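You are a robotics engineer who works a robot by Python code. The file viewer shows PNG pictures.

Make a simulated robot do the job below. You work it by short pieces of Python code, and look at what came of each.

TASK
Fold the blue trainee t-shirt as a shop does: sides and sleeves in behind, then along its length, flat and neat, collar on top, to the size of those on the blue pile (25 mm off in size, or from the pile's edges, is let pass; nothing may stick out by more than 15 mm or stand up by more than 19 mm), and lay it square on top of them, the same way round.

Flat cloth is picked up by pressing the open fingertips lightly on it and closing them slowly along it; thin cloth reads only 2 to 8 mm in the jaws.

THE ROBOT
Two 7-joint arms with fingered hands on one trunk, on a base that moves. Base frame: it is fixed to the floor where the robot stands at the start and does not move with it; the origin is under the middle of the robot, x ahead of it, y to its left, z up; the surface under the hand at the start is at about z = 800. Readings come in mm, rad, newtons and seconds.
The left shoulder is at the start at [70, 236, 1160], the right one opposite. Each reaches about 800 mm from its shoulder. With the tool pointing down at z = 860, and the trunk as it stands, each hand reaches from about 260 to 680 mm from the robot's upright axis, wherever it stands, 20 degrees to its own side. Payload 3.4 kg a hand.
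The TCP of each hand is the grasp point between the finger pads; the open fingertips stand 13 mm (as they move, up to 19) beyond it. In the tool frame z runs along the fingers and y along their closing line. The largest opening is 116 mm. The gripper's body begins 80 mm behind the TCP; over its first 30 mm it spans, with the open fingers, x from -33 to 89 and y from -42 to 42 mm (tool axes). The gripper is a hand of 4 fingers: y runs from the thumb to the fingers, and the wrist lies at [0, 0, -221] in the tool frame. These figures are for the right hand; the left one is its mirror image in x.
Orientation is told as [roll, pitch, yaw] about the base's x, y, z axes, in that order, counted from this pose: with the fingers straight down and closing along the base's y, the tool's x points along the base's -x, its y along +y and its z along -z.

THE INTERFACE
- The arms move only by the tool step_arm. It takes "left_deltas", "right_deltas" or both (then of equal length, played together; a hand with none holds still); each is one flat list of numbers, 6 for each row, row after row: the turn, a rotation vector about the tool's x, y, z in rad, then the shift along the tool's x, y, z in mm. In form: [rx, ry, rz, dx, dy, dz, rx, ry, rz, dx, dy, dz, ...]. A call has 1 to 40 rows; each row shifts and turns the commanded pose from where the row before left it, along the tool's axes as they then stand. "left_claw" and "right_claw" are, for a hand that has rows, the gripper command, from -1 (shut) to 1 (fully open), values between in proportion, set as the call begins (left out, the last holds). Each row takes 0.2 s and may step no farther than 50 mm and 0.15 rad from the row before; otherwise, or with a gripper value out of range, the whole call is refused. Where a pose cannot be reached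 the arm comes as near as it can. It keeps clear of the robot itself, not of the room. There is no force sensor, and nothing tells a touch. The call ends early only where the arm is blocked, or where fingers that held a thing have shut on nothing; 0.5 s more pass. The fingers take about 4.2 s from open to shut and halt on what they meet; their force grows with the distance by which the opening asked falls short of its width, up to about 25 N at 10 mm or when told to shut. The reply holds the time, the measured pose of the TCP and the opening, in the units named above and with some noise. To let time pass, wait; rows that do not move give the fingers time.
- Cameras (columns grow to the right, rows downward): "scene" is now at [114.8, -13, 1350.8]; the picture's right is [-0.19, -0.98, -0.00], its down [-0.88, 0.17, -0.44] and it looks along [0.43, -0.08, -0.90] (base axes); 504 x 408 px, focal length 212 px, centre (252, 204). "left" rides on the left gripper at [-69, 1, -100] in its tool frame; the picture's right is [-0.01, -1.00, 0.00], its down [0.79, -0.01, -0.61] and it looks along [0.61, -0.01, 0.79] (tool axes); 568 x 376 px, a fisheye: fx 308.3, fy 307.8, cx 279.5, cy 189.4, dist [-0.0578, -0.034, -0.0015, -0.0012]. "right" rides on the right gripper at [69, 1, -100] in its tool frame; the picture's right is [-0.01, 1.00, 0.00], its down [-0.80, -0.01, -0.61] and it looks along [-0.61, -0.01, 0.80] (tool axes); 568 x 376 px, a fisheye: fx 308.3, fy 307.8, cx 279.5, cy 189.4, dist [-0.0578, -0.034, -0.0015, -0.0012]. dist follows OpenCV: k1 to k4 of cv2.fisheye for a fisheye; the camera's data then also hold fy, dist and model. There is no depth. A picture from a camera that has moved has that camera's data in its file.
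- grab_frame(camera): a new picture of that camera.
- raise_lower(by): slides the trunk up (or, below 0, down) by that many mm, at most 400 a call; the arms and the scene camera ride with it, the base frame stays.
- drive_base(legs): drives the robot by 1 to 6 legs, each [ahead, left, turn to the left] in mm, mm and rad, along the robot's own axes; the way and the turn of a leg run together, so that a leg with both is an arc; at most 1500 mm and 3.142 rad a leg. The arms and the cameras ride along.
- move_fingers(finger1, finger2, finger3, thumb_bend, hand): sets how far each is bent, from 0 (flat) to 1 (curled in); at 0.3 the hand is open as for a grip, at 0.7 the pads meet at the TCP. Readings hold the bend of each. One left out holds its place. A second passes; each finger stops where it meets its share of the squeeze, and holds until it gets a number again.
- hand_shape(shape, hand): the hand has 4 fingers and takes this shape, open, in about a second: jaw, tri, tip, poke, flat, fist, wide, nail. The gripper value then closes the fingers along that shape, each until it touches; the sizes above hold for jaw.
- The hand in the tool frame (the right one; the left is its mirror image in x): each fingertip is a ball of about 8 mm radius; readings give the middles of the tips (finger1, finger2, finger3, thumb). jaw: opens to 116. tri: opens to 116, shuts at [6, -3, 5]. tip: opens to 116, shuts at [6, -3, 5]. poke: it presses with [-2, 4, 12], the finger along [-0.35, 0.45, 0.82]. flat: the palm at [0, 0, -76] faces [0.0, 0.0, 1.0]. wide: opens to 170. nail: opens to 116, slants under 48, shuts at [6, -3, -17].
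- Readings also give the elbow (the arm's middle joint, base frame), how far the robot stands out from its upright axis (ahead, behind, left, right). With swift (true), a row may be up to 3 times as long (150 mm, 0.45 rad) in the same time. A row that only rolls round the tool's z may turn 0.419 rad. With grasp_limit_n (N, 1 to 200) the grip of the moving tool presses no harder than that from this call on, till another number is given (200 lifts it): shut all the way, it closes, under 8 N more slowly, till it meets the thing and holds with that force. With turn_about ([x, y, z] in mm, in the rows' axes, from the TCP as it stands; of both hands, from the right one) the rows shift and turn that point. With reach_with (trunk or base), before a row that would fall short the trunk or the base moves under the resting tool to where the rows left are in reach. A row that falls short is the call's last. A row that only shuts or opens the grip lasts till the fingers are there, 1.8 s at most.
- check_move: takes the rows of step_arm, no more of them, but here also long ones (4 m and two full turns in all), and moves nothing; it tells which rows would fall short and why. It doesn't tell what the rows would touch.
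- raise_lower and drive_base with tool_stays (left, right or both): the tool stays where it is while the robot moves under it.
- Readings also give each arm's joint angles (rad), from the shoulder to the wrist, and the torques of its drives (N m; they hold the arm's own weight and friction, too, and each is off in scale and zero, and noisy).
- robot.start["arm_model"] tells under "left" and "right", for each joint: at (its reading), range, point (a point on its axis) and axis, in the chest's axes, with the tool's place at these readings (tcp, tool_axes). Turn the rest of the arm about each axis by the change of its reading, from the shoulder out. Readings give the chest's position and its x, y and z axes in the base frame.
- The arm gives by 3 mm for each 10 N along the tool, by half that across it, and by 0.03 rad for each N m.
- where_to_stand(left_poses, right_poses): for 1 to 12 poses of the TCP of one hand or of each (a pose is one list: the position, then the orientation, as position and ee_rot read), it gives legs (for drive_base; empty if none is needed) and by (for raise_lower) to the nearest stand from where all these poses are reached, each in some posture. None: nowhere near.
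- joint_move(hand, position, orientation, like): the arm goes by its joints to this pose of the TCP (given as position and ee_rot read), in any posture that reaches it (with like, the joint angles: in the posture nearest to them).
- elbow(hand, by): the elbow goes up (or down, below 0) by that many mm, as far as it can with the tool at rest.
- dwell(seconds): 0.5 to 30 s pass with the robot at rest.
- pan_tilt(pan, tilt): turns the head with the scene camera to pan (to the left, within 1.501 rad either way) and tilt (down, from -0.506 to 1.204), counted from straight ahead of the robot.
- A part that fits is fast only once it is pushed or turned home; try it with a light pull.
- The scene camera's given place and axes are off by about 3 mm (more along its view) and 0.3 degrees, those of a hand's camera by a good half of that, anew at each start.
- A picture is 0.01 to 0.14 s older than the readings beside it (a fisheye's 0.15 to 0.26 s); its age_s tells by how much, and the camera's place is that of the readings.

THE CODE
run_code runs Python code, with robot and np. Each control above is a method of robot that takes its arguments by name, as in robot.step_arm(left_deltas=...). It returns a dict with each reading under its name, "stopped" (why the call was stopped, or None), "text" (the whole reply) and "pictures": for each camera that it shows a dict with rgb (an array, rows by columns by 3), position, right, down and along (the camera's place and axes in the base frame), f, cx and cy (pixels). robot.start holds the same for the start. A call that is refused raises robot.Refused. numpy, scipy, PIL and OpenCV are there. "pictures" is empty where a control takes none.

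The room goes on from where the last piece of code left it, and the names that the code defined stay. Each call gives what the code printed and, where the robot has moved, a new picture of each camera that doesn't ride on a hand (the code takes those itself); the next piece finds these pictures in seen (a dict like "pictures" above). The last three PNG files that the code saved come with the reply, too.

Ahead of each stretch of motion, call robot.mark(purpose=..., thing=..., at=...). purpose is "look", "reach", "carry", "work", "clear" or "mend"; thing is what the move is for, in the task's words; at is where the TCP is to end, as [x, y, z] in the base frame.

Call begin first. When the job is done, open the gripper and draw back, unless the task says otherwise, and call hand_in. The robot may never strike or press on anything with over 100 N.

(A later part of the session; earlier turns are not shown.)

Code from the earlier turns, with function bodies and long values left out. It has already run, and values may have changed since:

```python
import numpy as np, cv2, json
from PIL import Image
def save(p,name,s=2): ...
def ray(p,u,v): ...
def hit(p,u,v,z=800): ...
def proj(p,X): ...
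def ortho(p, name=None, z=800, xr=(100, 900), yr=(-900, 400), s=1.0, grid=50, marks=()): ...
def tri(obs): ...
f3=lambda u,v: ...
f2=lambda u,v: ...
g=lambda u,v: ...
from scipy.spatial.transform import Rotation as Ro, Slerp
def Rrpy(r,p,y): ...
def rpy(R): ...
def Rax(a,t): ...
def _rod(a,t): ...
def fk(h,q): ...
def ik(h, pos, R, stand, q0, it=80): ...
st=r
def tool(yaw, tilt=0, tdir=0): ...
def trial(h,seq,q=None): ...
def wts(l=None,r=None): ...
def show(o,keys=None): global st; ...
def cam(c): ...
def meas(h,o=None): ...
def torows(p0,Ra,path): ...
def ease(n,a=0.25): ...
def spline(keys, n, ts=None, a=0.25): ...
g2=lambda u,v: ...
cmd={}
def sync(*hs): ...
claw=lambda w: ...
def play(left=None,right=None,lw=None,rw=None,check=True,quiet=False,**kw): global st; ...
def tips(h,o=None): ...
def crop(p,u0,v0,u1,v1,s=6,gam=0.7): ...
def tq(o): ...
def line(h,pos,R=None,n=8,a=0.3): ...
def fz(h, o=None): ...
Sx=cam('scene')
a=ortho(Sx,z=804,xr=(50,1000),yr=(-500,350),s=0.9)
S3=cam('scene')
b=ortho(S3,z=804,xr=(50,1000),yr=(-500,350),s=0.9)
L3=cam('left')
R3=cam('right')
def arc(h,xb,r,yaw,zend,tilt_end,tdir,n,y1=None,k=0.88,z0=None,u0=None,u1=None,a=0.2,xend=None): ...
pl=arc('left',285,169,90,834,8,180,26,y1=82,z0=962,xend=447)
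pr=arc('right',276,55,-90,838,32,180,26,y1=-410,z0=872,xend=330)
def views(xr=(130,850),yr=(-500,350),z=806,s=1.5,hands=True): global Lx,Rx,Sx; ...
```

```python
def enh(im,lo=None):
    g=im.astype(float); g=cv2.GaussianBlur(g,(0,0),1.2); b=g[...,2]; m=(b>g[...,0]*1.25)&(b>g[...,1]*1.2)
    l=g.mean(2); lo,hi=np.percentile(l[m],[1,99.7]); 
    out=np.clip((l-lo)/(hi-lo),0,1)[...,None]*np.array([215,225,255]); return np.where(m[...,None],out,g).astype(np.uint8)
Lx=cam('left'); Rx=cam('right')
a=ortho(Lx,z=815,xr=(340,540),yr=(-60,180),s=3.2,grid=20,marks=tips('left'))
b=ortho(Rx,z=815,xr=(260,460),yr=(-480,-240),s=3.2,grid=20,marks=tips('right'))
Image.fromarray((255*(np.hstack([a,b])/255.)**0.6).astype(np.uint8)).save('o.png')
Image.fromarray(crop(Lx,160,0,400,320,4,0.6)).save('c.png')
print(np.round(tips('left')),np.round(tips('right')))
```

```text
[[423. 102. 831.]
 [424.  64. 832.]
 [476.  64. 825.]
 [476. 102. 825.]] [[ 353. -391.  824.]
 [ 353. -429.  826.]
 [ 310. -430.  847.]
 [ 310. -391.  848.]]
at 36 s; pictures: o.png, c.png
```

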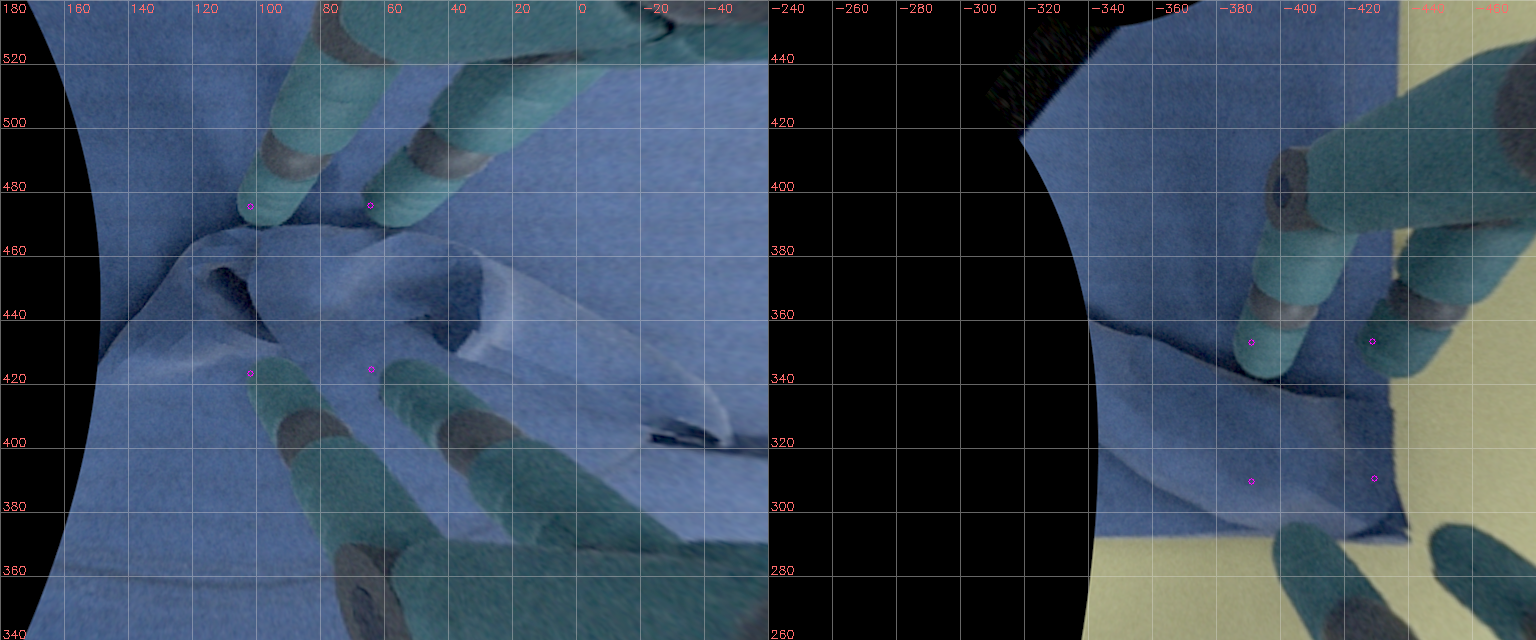

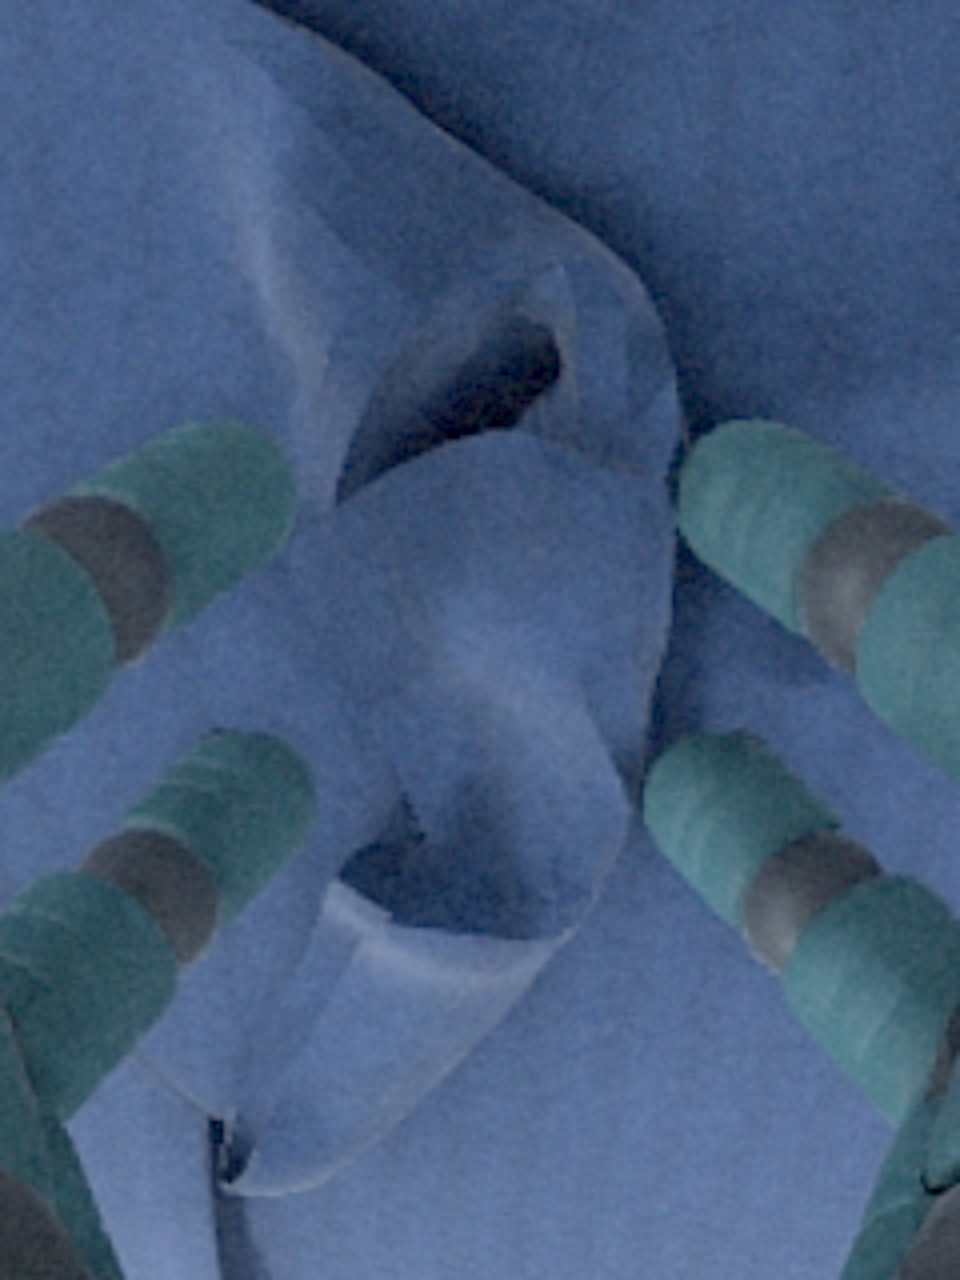

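```python
def tcp_for(tip,R,ty): return np.array(tip,float)-R@np.array([0,ty,5.])
def tipspline(h,keys,ty,n,ts=None,a=0.2):
    p,R=cmd[h]; k=[(p+R@np.array([0,ty,5.]),R)]+keys
    return [(tcp_for(q,Rq,ty),Rq) for q,Rq in spline(k,n,ts=ts,a=a)]
robot.mark(purpose='work',thing='brush the curled sleeve tip and hem corner flat',at=[555,80,836])
ts=np.array([0,0.3,0.55,1.0])
pl=tipspline('left',[([419,84,820],tool(90,4,0)),([458,83,819],tool(90,12,0)),([530,80,819],tool(90,22,0))],26,18,ts=ts)
pr=tipspline('right',[([299,-405,823],tool(-90,2,0)),([336,-406,819],tool(-90,8,0)),([408,-408,819],tool(-90,12,0))],-25,18,ts=ts)
o=play(pl,pr)
views()
```

```text
t 40.2 stopped None base [-104.5, -262.7, -0.003] chest [-97.8, -260.2, 1251.0]
  left [553.3, 80.8, 832.2] [-0.377, 0.002, 1.569] w 35.6 q [1.23, 0.61, -1.71, 0.81, -1.66, 0.77, 0.27] el [193.0, 110.0, 1167.0]
  right [431.6, -408.0, 828.9] [0.211, -0.002, -1.571] w 33.6 q [1.24, 0.57, -1.75, 1.45, 1.12, -1.07, 1.04] el [199.0, -621.0, 1167.0]
at 40 s; pictures: scene, o.png, c.png
```

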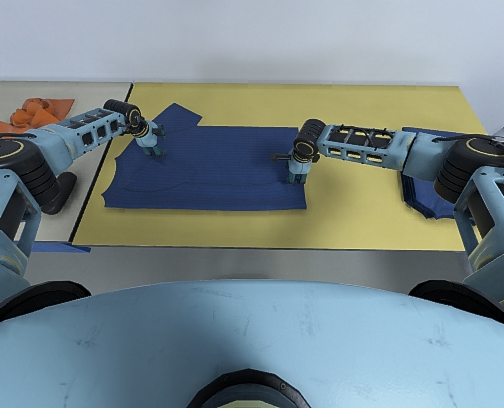

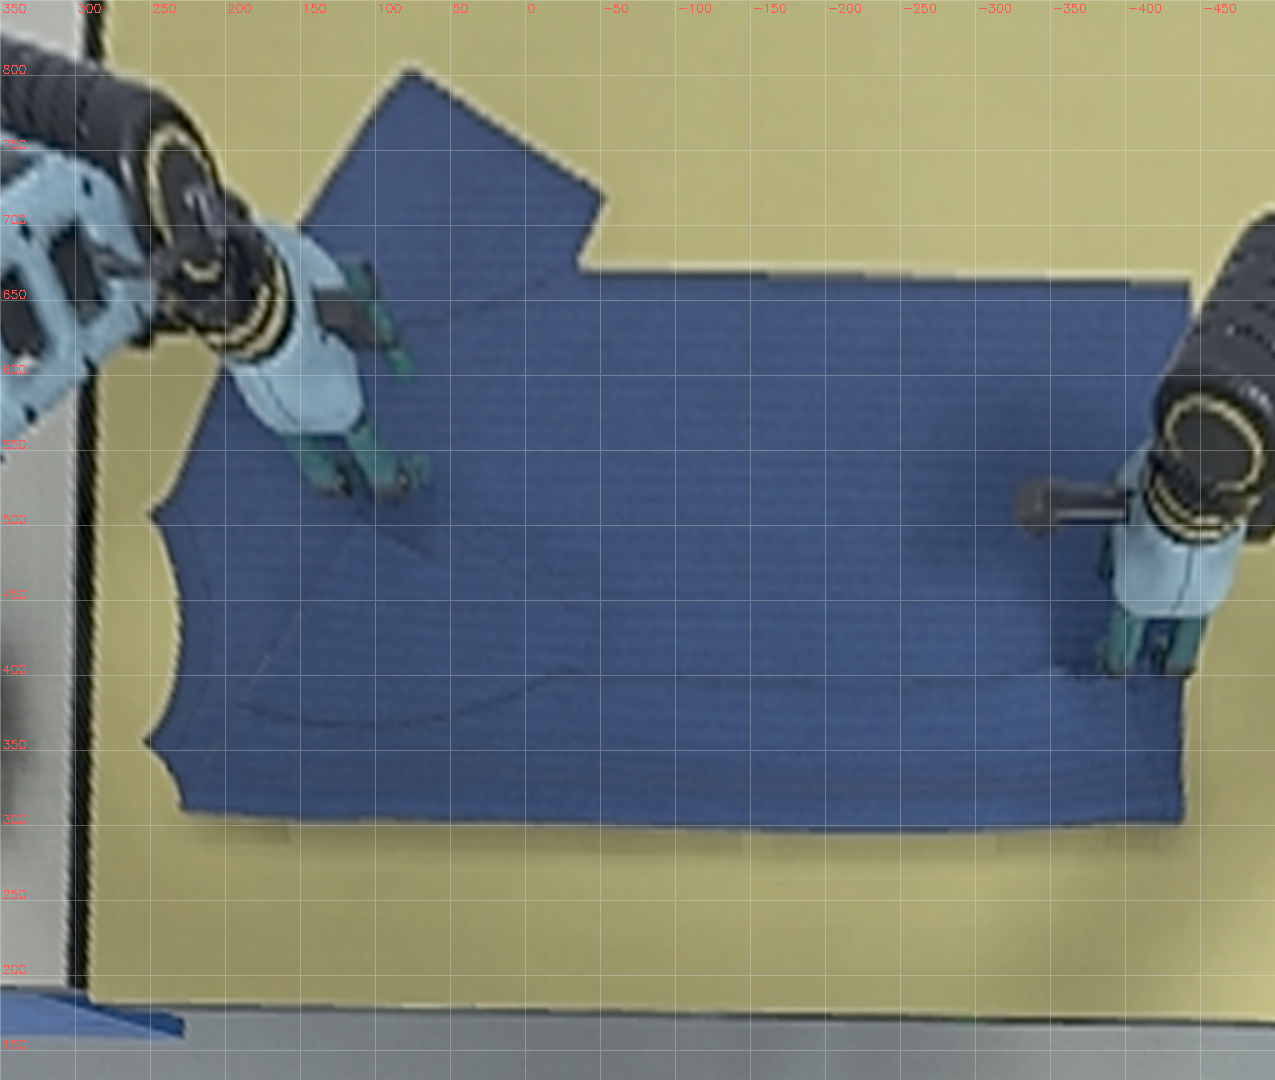

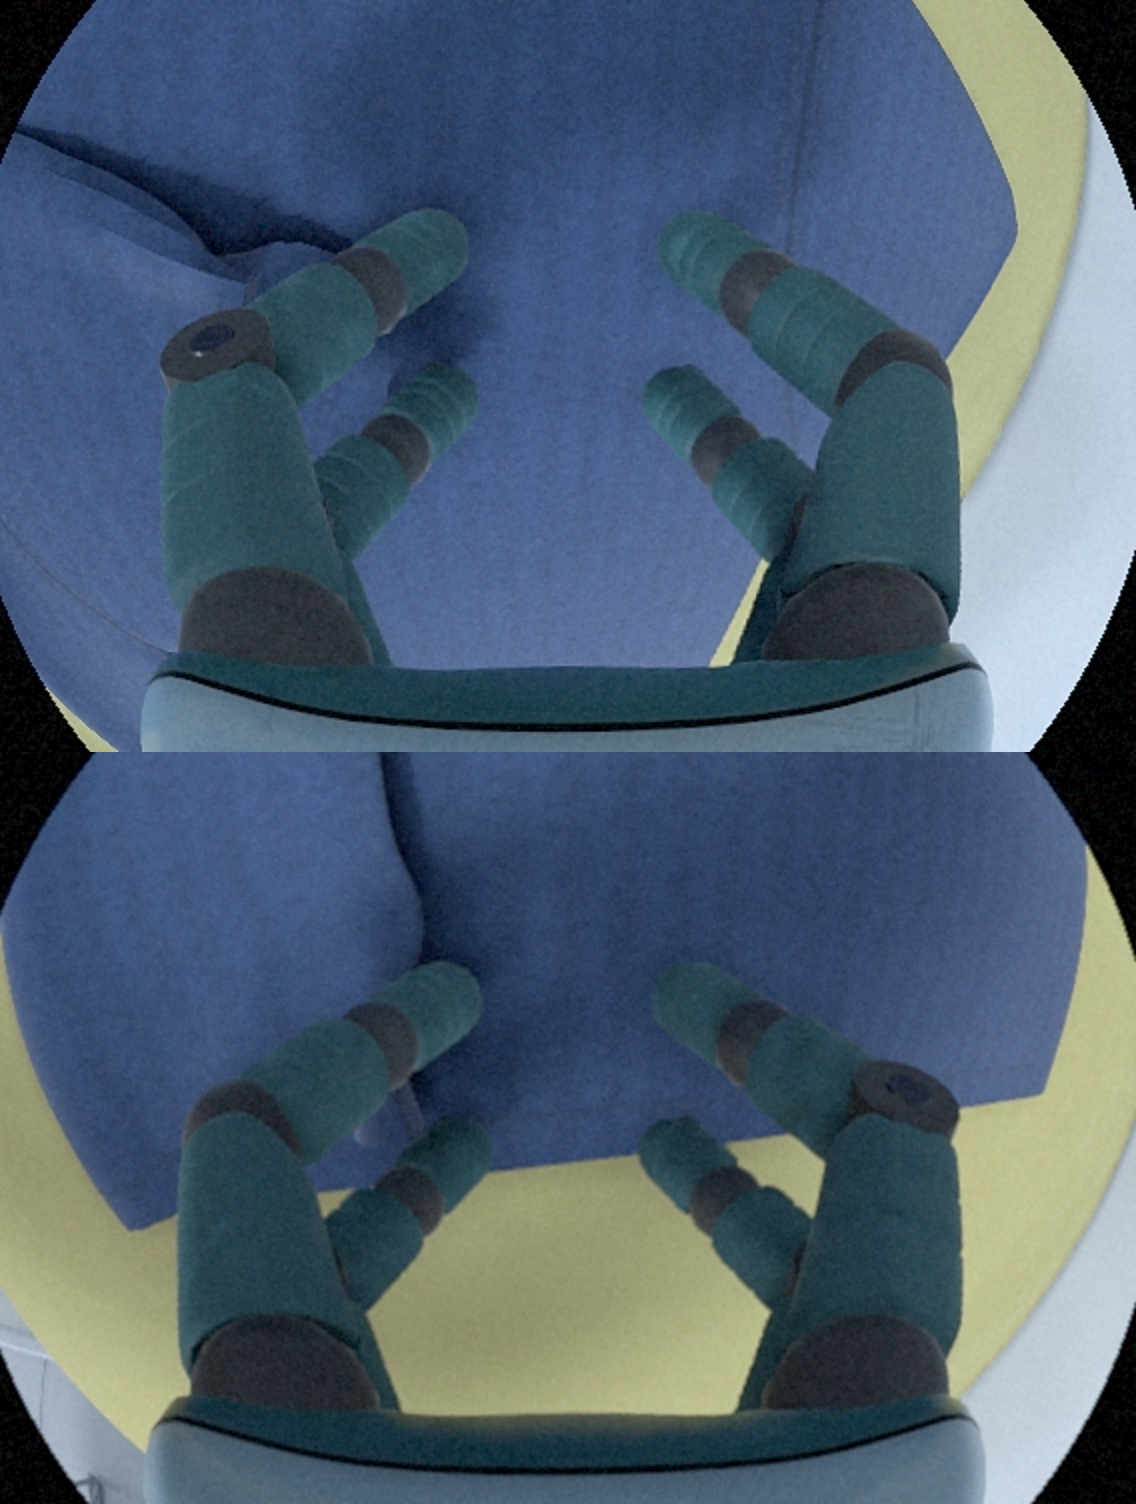

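```python
robot.mark(purpose='clear',thing='near side of the t-shirt',at=[560,80,900])
pl=spline([cmd['left'],([560,80,850],tool(90,22,0)),([560,80,900],tool(90,16,0))],7)
pr=spline([cmd['right'],([442,-408,848],tool(-90,10,0)),([455,-410,900],tool(-90,0,0))],7)
o=play(pl,pr,lw=40,rw=40)
views()
a=ortho(Lx,z=810,xr=(290,600),yr=(-90,190),s=2.7,grid=20)
b=ortho(Rx,z=810,xr=(290,600),yr=(-480,-200),s=2.7,grid=20)
Image.fromarray((255*(np.hstack([a,b])/255.)**0.6).astype(np.uint8)).save('h.png')
```

```text
t 42.2 stopped None base [-104.6, -262.7, -0.003] chest [-97.7, -260.1, 1251.0]
  left [560.3, 81.2, 899.3] [-0.277, -0.005, 1.571] w 39.3 q [1.36, 0.6, -1.68, 0.79, -1.6, 1.02, 0.22] el [204.0, 106.0, 1198.0]
  right [455.3, -410.2, 900.2] [0.004, 0.0, -1.569] w 40.7 q [1.35, 0.47, -1.62, 1.22, 1.43, -1.35, 0.77] el [218.0, -595.0, 1192.0]
at 42 s; pictures: scene, o.png, c.png, h.png
```

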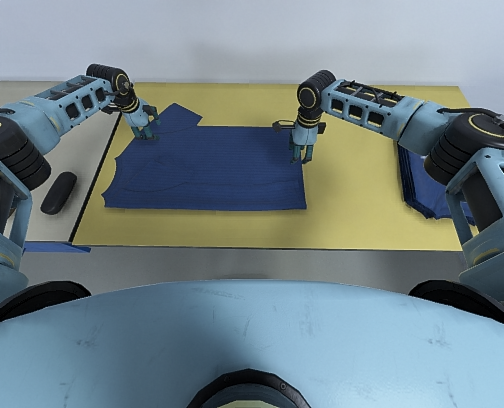

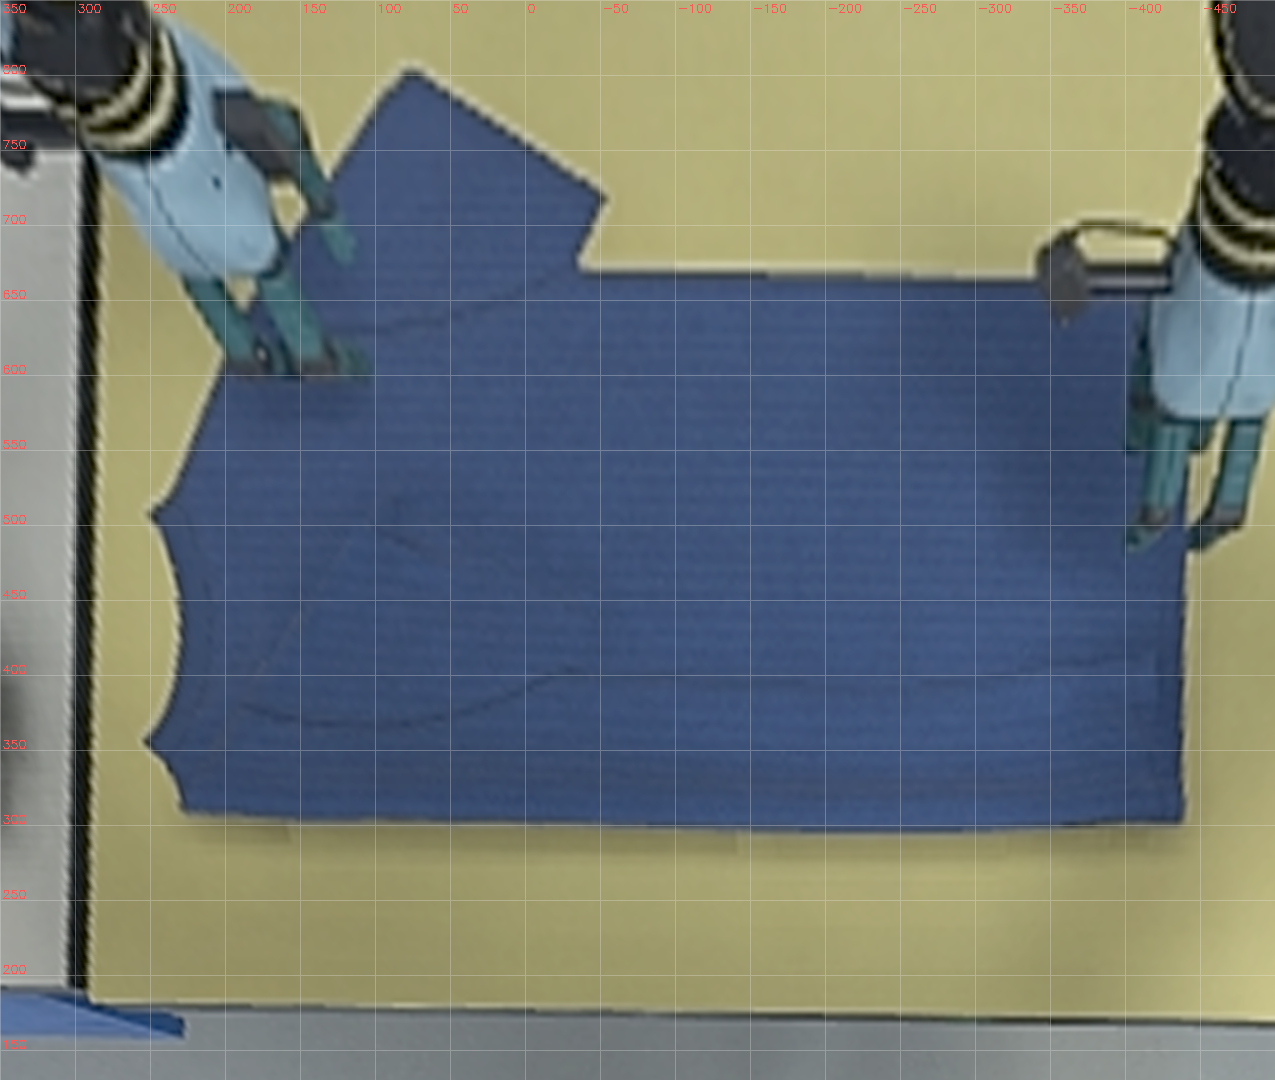

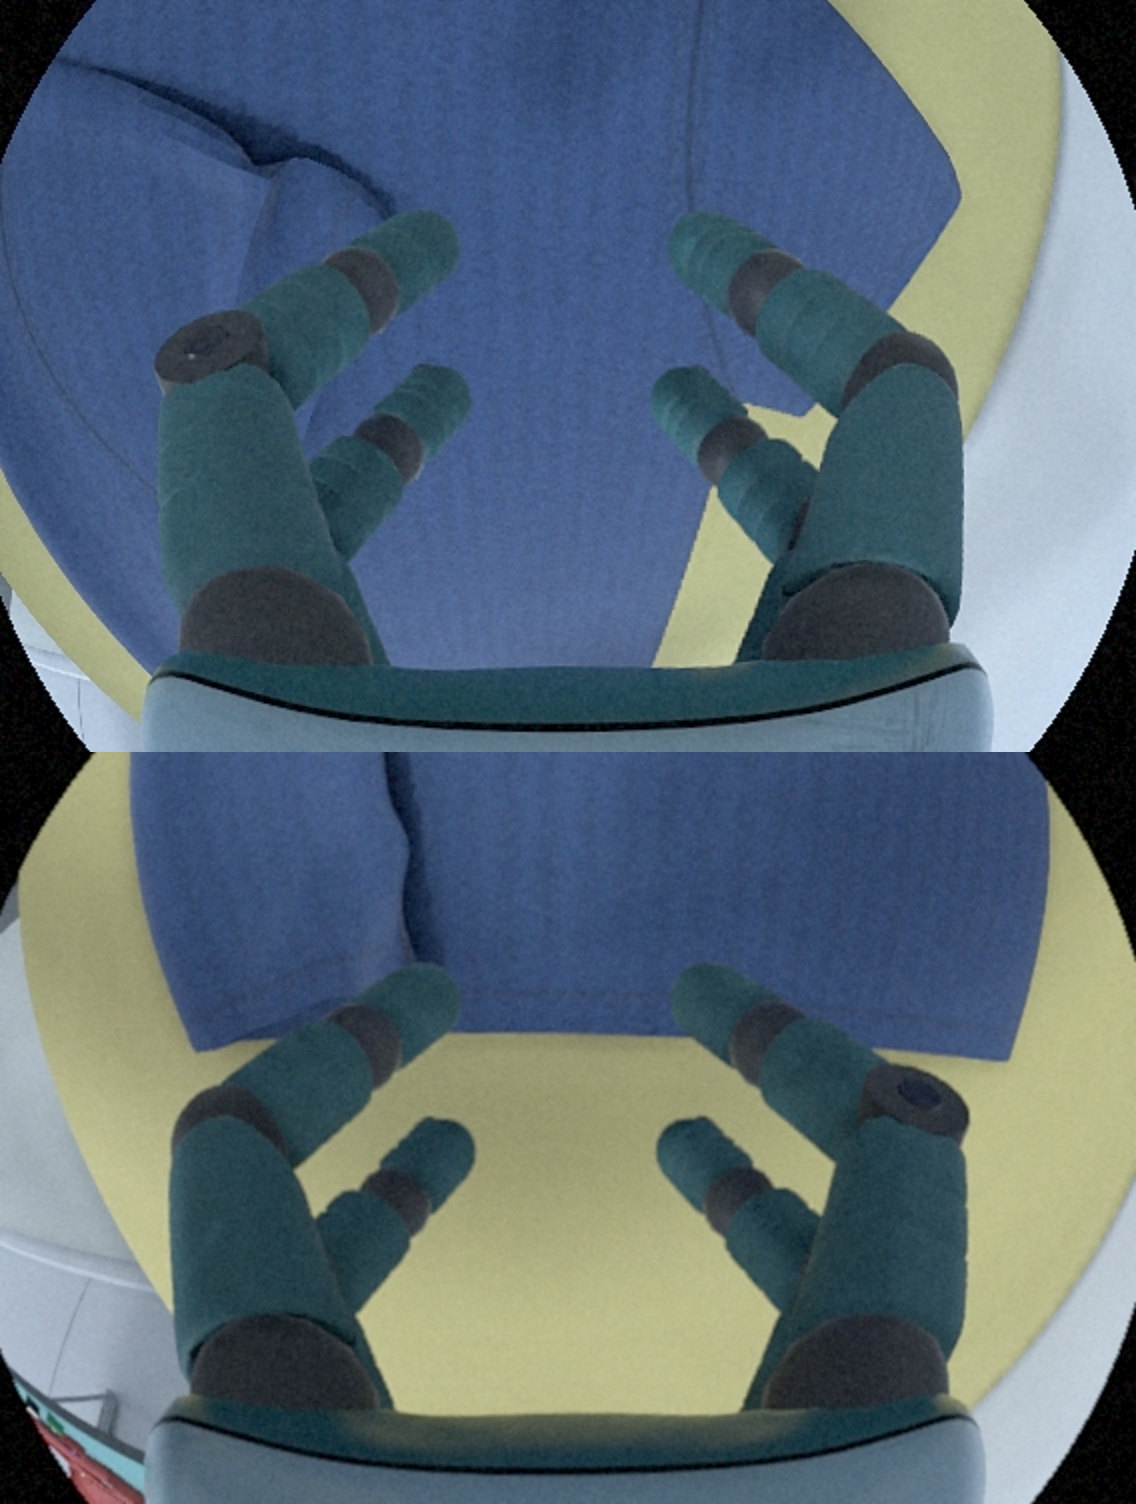

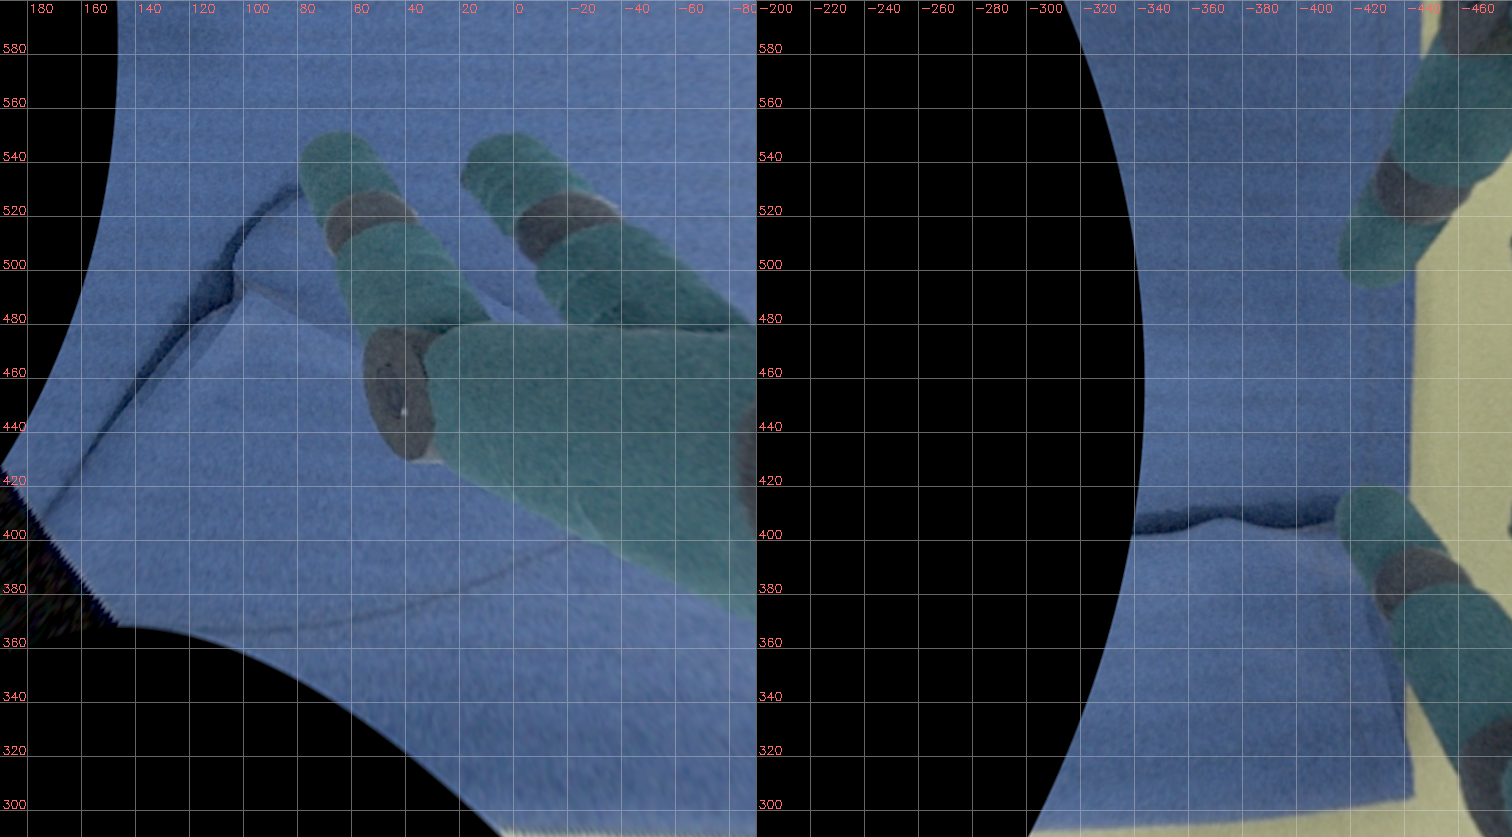

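```python
def leg_to(x,y,th):
    bx,by,bh=st['robot x, y, heading']; d=Rax([0,0,1],-bh)[:2,:2]@np.array([x-bx,y-by]); t=th-bh
    if abs(t)>1e-4:
        V=np.array([[np.sin(t)/t,-(1-np.cos(t))/t],[(1-np.cos(t))/t,np.sin(t)/t]]); d=np.linalg.solve(V,d)
    return [float(d[0]),float(d[1]),float(t)]
B=(118,-225,-0.25,1251)
q=trial('left',[([560,80,900],tool(90,16,0),B),([759,72,815],tool(90),B),([590,72,955],tool(90),B),([500,72,920],tool(90),B),([440,72,836],tool(90,5,0),B),([325,72,836],tool(90,22,180),B)])
q=trial('right',[([636,-413,815],tool(-90),B),([570,-413,870],tool(-90,10,0),B),([520,-413,838],tool(-90,30,0),B),([420,-413,830],tool(-90,12,180),B)])
robot.mark(purpose='reach',thing='far sleeve tip and hem corner of the t-shirt',at=[759,72,815])
print(leg_to(*B[:3]))
show(robot.drive_base(legs=[leg_to(*B[:3])],tool_stays='left'))
sync()
views(hands=False)
```

```text
left [560  80 900] (118, -225, -0.25, 1251) err 0.0 [ 0.96  1.74 -1.52  2.23 -2.11  0.9   0.95] elbow [ 297.  252. 1263.]
left [759  72 815] (118, -225, -0.25, 1251) err 0.0 [ 1.1   0.73 -1.45  0.64 -1.63  1.18  0.16] elbow [ 478.   88. 1154.]
left [590  72 955] (118, -225, -0.25, 1251) err 0.0 [ 1.15  1.55 -1.39  1.98 -1.67  1.36  0.69] elbow [ 343.  239. 1242.]
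left [500  72 920] (118, -225, -0.25, 1251) err 0.0 [ 0.89  1.78 -1.37  2.29 -1.78  1.14  0.82] elbow [ 293.  252. 1273.]
left [440  72 836] (118, -225, -0.25, 1251) err 0.0 [ 0.6   1.76 -1.52  2.35 -2.3   0.8   1.16] elbow [ 300.  251. 1271.]
left [325  72 836] (118, -225, -0.25, 1251) err 0.0 [ 0.39  1.74 -1.4   2.33 -1.86  0.99  0.9 ] elbow [ 309.  249. 1269.]
right [ 636 -413  815] (118, -225, -0.25, 1251) err 0.0 [ 1.13  0.06 -1.53  0.77  1.25 -1.27  0.5 ] elbow [ 371. -526. 1136.]
right [ 570 -413  870] (118, -225, -0.25, 1251) err 0.0 [ 1.16  0.48 -1.57  1.61  1.05 -1.3   0.94] elbow [ 328. -632. 1150.]
right [ 520 -413  838] (118, -225, -0.25, 1251) err 0.0 [ 0.81  0.69 -1.52  1.98  0.37 -1.19  1.21] elbow [ 250. -665. 1096.]
right [ 420 -413  830] (118, -225, -0.25, 1251) err 0.0 [ 1.11  0.59 -1.71  1.81  1.28 -1.4   1.03] elbow [ 304. -653. 1142.]
[216.61520756548828, 65.64937495150296, -0.247]
t 47.5 stopped None base [122.4, -216.8, -0.246] chest [126.5, -222.2, 1249.8]
  left [563.5, 79.7, 899.8] [-0.277, -0.002, 1.569] w 39.3 q [1.31, 1.75, -1.84, 2.26, -2.14, 0.96, 0.94] el [295.0, 260.0, 1248.0]
  right [627.0, -504.4, 900.1] [0.003, 0.0, -1.819] w 40.7 q [1.35, 0.47, -1.62, 1.21, 1.43, -1.35, 0.76] el [352.0, -625.0, 1191.0]
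at 47 s; pictures: scene, o.png
```

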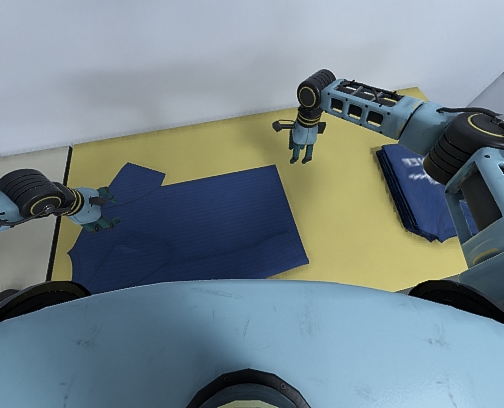

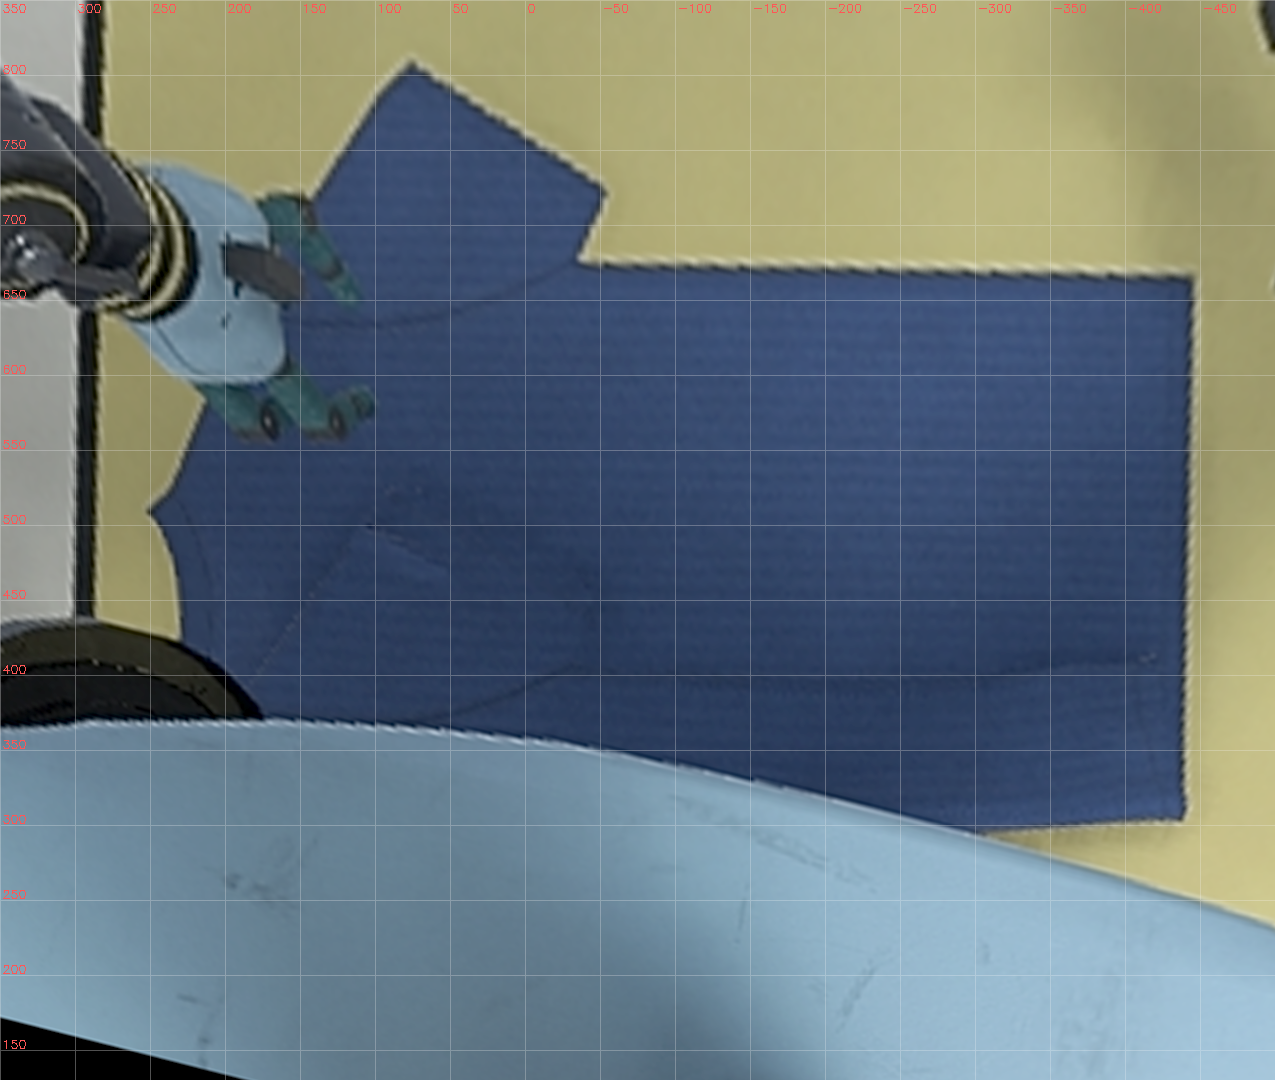

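```python
pl=spline([cmd['left'],([700,74,885],tool(90,6,0)),([759,72,845],tool(90))],12)
pr=spline([cmd['right'],([635,-440,880],tool(-94)),([636,-415,845],tool(-90))],12)
o=play(pl,pr,lw=34,rw=34)
Lx=cam('left'); Rx=cam('right')
a=ortho(Lx,z=804,xr=(670,850),yr=(-10,170),s=4,grid=20,marks=tips('left'))
b=ortho(Rx,z=804,xr=(540,720),yr=(-500,-320),s=4,grid=20,marks=tips('right'))
Image.fromarray(np.hstack([a,b])).save('o.png')
```

```text
t 50.4 stopped None base [122.4, -216.8, -0.246] chest [127.7, -221.9, 1249.6]
  left [759.2, 71.7, 844.8] [-0.004, 0.0, 1.567] w 34.0 q [1.28, 0.86, -1.72, 0.92, -1.49, 1.15, 0.3] el [480.0, 126.0, 1188.0]
  right [635.7, -414.7, 844.8] [-0.002, -0.004, -1.571] w 33.1 q [1.24, 0.19, -1.65, 1.0, 1.36, -1.28, 0.61] el [378.0, -555.0, 1159.0]
at 50 s; pictures: scene, o.png
```

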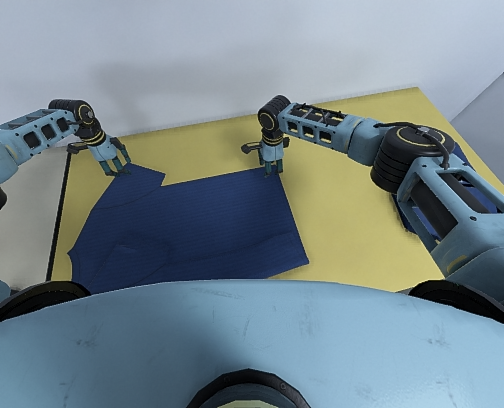

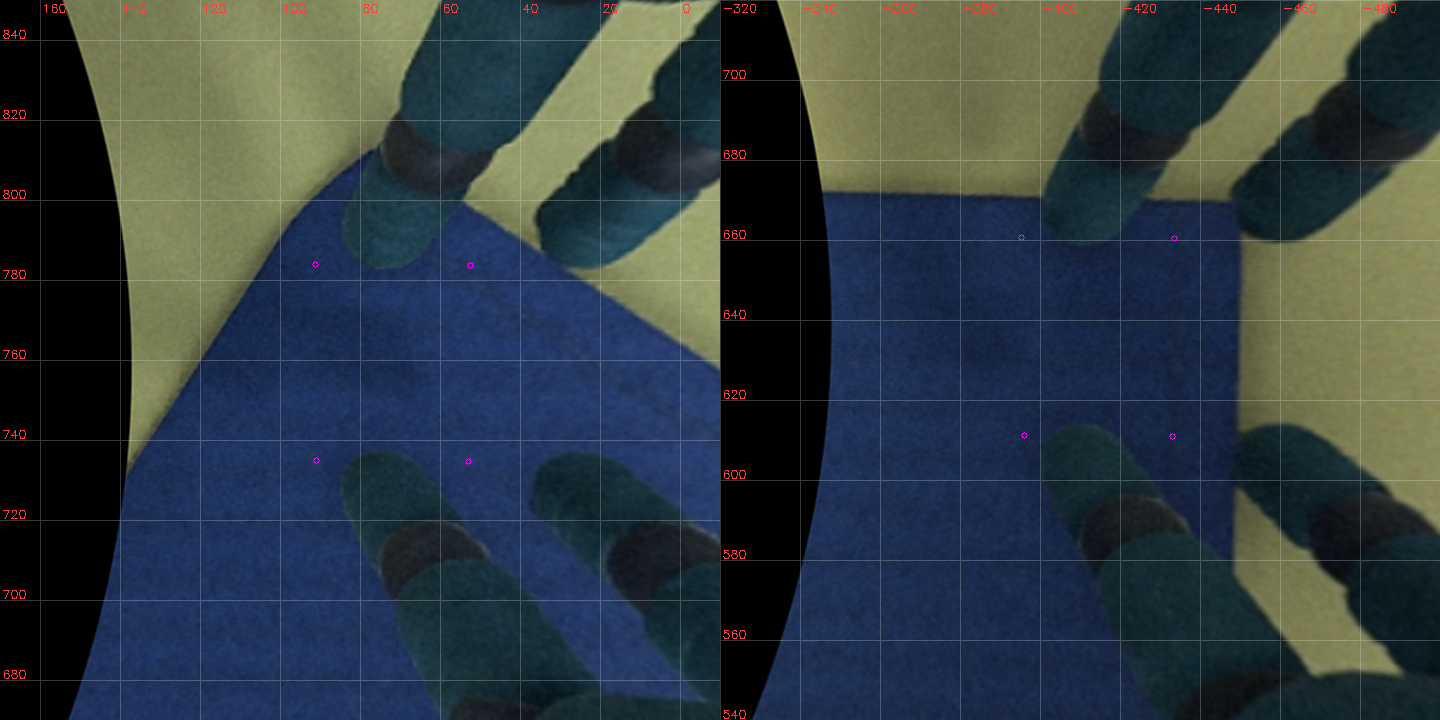

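```python
sync()
o=play(line('left',[767,73,812.3],tool(90),7,0.45),line('right',[640,-418,812.3],tool(-90),7,0.45))
tq(o)
def lin(h,pos,n,R=None):
    p0,Ra=cmd[h]; R=Ra if R is None else R; sl=Slerp([0,1],Ro.from_matrix([Ra,R]))
    return [(p0+(np.array(pos)-p0)*(i+1)/n,sl((i+1)/n).as_matrix()) for i in range(n)]
zl,zr=o['left_position'][2],o['right_position'][2]
if 813.6<zl<817 and 813.6<zr<817:
    pl=lin('left',[752,73,812.8],6); pr=lin('right',[625,-418,812.8],6)
    o=play(pl+pl[-1:]*2,pr+pr[-1:]*2,lw=0,rw=0,check=False); tq(o)
views()
```

```text
t 52.4 stopped None base [122.4, -216.8, -0.246] chest [125.4, -222.1, 1249.8]
  left [766.7, 73.7, 815.3] [0.004, 0.005, 1.576] w 34.0 q [1.2, 0.72, -1.69, 0.66, -1.44, 1.13, 0.17] el [489.0, 93.0, 1165.0]
  right [639.5, -417.6, 815.2] [-0.004, 0.005, -1.571] w 33.4 q [1.18, 0.12, -1.64, 0.84, 1.36, -1.23, 0.52] el [378.0, -536.0, 1144.0]
   left tq [10.74, 2.3, 2.5, -0.76, -0.03, -0.2, 0.04] tips [[-19.1, 24.4, 5.2], [18.8, 24.5, 4.9], [18.8, -24.5, 4.7], [-19.6, -24.7, 3.9]] bend [0.58, 0.58, 0.59, 0.58]
   right tq [11.62, -0.65, 3.01, 0.41, -0.07, 0.01, -0.06] tips [[19.3, 25.0, 4.2], [-18.9, 24.8, 4.8], [-19.5, -23.4, 3.9], [18.6, -24.6, 4.6]] bend [0.59, 0.58, 0.59, 0.59]
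t 54.8 stopped None base [122.4, -216.8, -0.246] chest [125.3, -222.0, 1249.8]
  left [752.1, 73.6, 815.5] [0.002, 0.005, 1.576] w 0.0 q [1.21, 0.82, -1.71, 0.83, -1.48, 1.1, 0.26] el [480.0, 117.0, 1172.0]
  right [625.7, -417.7, 816.4] [0.003, 0.002, -1.571] w 0.0 q [1.21, 0.19, -1.7, 0.98, 1.37, -1.21, 0.6] el [374.0, -555.0, 1149.0]
   left tq [10.07, 1.97, 3.12, -1.3, -0.08, -0.16, 0.08] tips [[-19.0, 9.0, 4.9], [18.3, 3.5, 5.1], [19.8, -11.8, 4.2], [-19.1, -6.4, 6.2]] bend [0.69, 0.72, 0.68, 0.7]
   right tq [10.49, 0.67, 3.01, 0.9, -0.01, 0.17, 0.0] tips [[19.2, 8.6, 4.7], [-19.3, 8.1, 6.5], [-19.2, -7.5, 4.5], [18.5, -7.0, 4.8]] bend [0.69, 0.7, 0.7, 0.7]
at 55 s; pictures: scene, o.png, c.png
```

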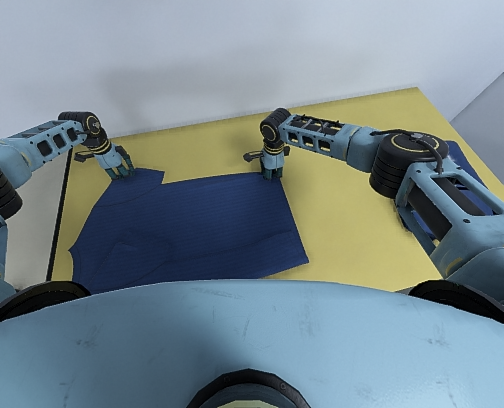

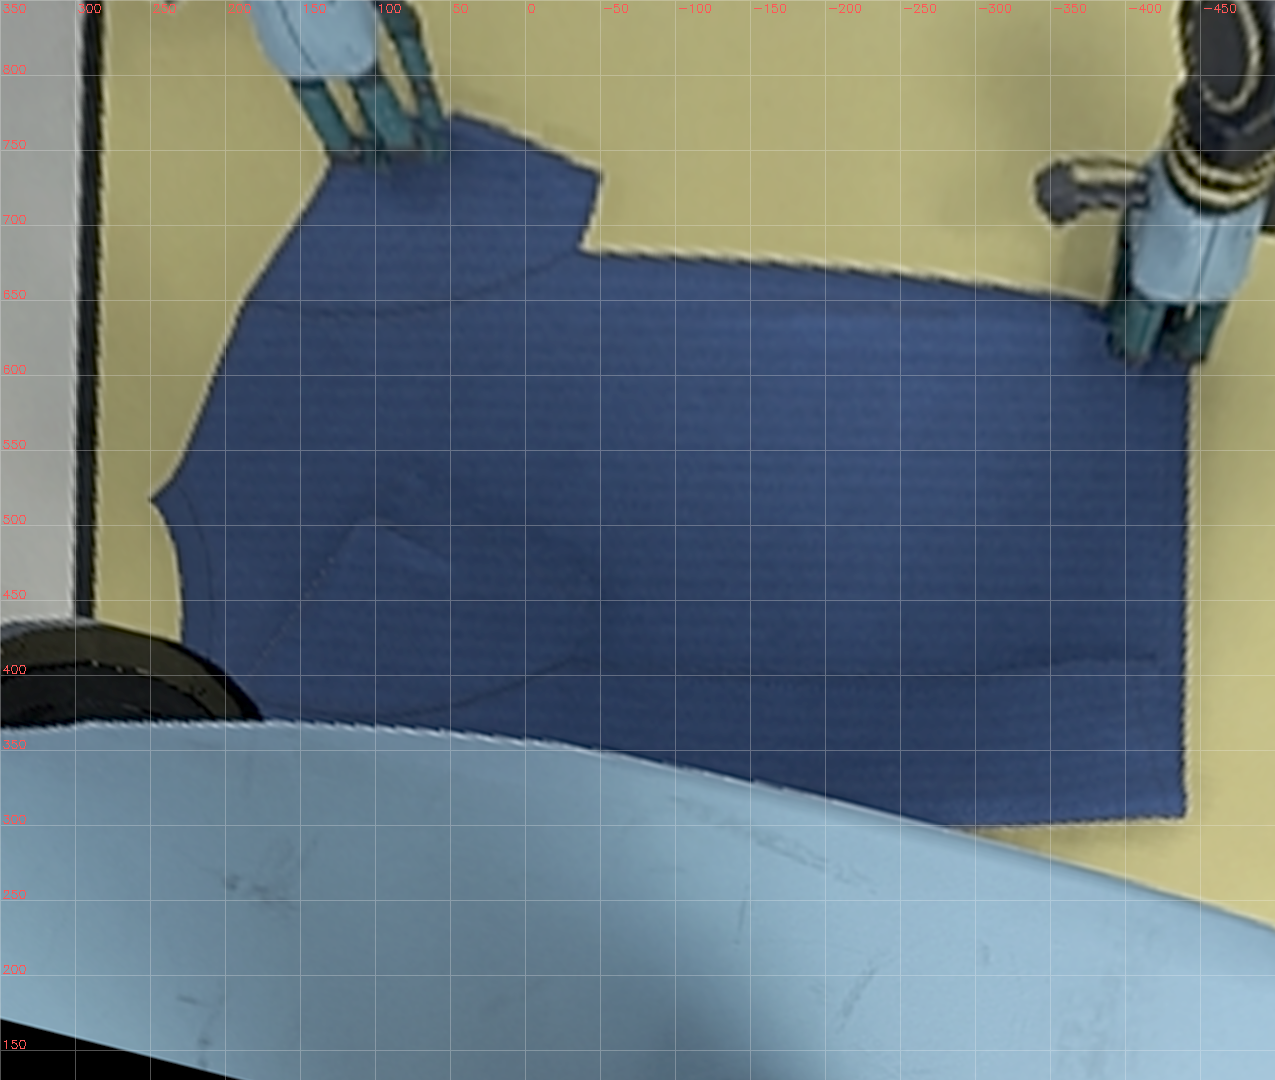

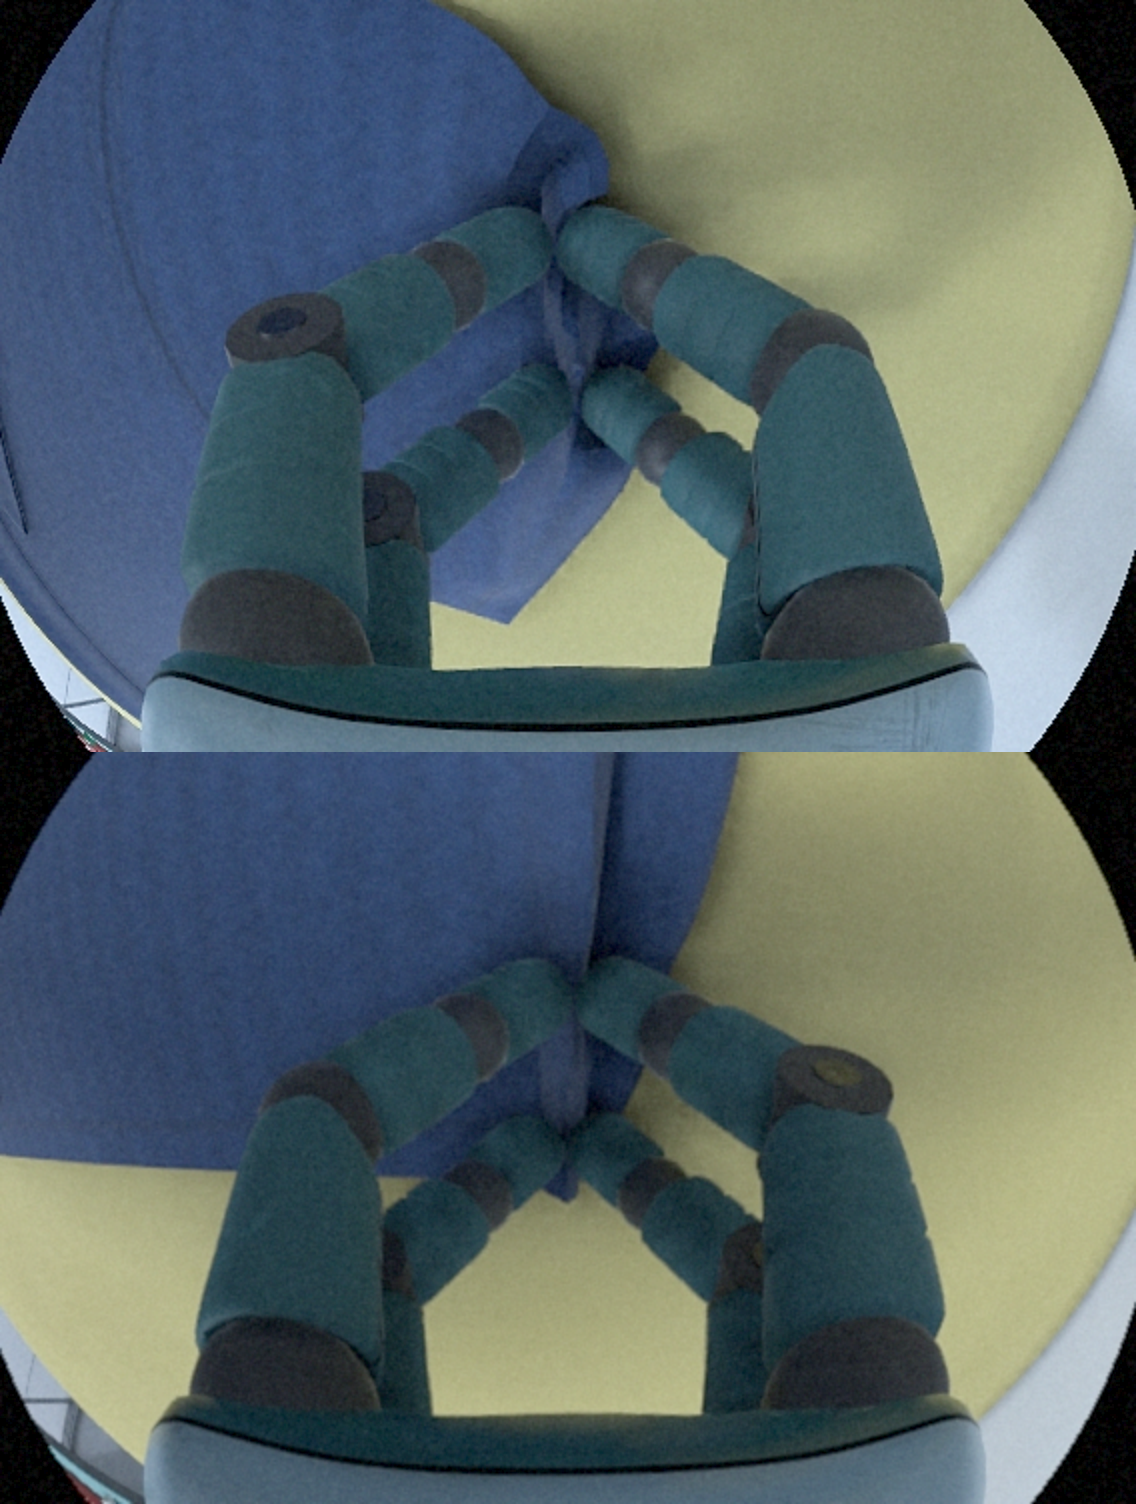

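```python
robot.mark(purpose='work',thing='fold the far side and sleeve of the t-shirt in',at=[445,76,836])
o=play(line('left',[740,73,840],n=5),line('right',[618,-418,835],n=5))
tq(o)
views()
```

```text
t 57.1 stopped None base [122.4, -216.8, -0.246] chest [127.6, -221.8, 1249.8]
  left [740.0, 72.6, 839.9] [0.004, 0.005, 1.576] w 0.0 q [1.27, 0.94, -1.72, 1.04, -1.52, 1.13, 0.36] el [469.0, 144.0, 1190.0]
  right [618.5, -418.0, 835.7] [0.002, 0.003, -1.571] w 0.0 q [1.24, 0.26, -1.69, 1.11, 1.36, -1.25, 0.66] el [371.0, -572.0, 1159.0]
   left tq [12.43, 2.63, 5.02, -1.22, -0.12, 0.12, 0.03] tips [[-19.0, 9.0, 4.9], [18.3, 3.5, 5.1], [19.8, -11.8, 4.2], [-19.1, -6.4, 6.2]] bend [0.69, 0.72, 0.68, 0.7]
   right tq [13.97, -0.53, 5.22, 1.01, -0.04, 0.01, -0.03] tips [[19.2, 8.6, 4.7], [-19.3, 8.1, 6.5], [-19.2, -7.5, 4.5], [18.5, -7.0, 4.8]] bend [0.69, 0.7, 0.7, 0.7]
at 57 s; pictures: scene, o.png, c.png
```

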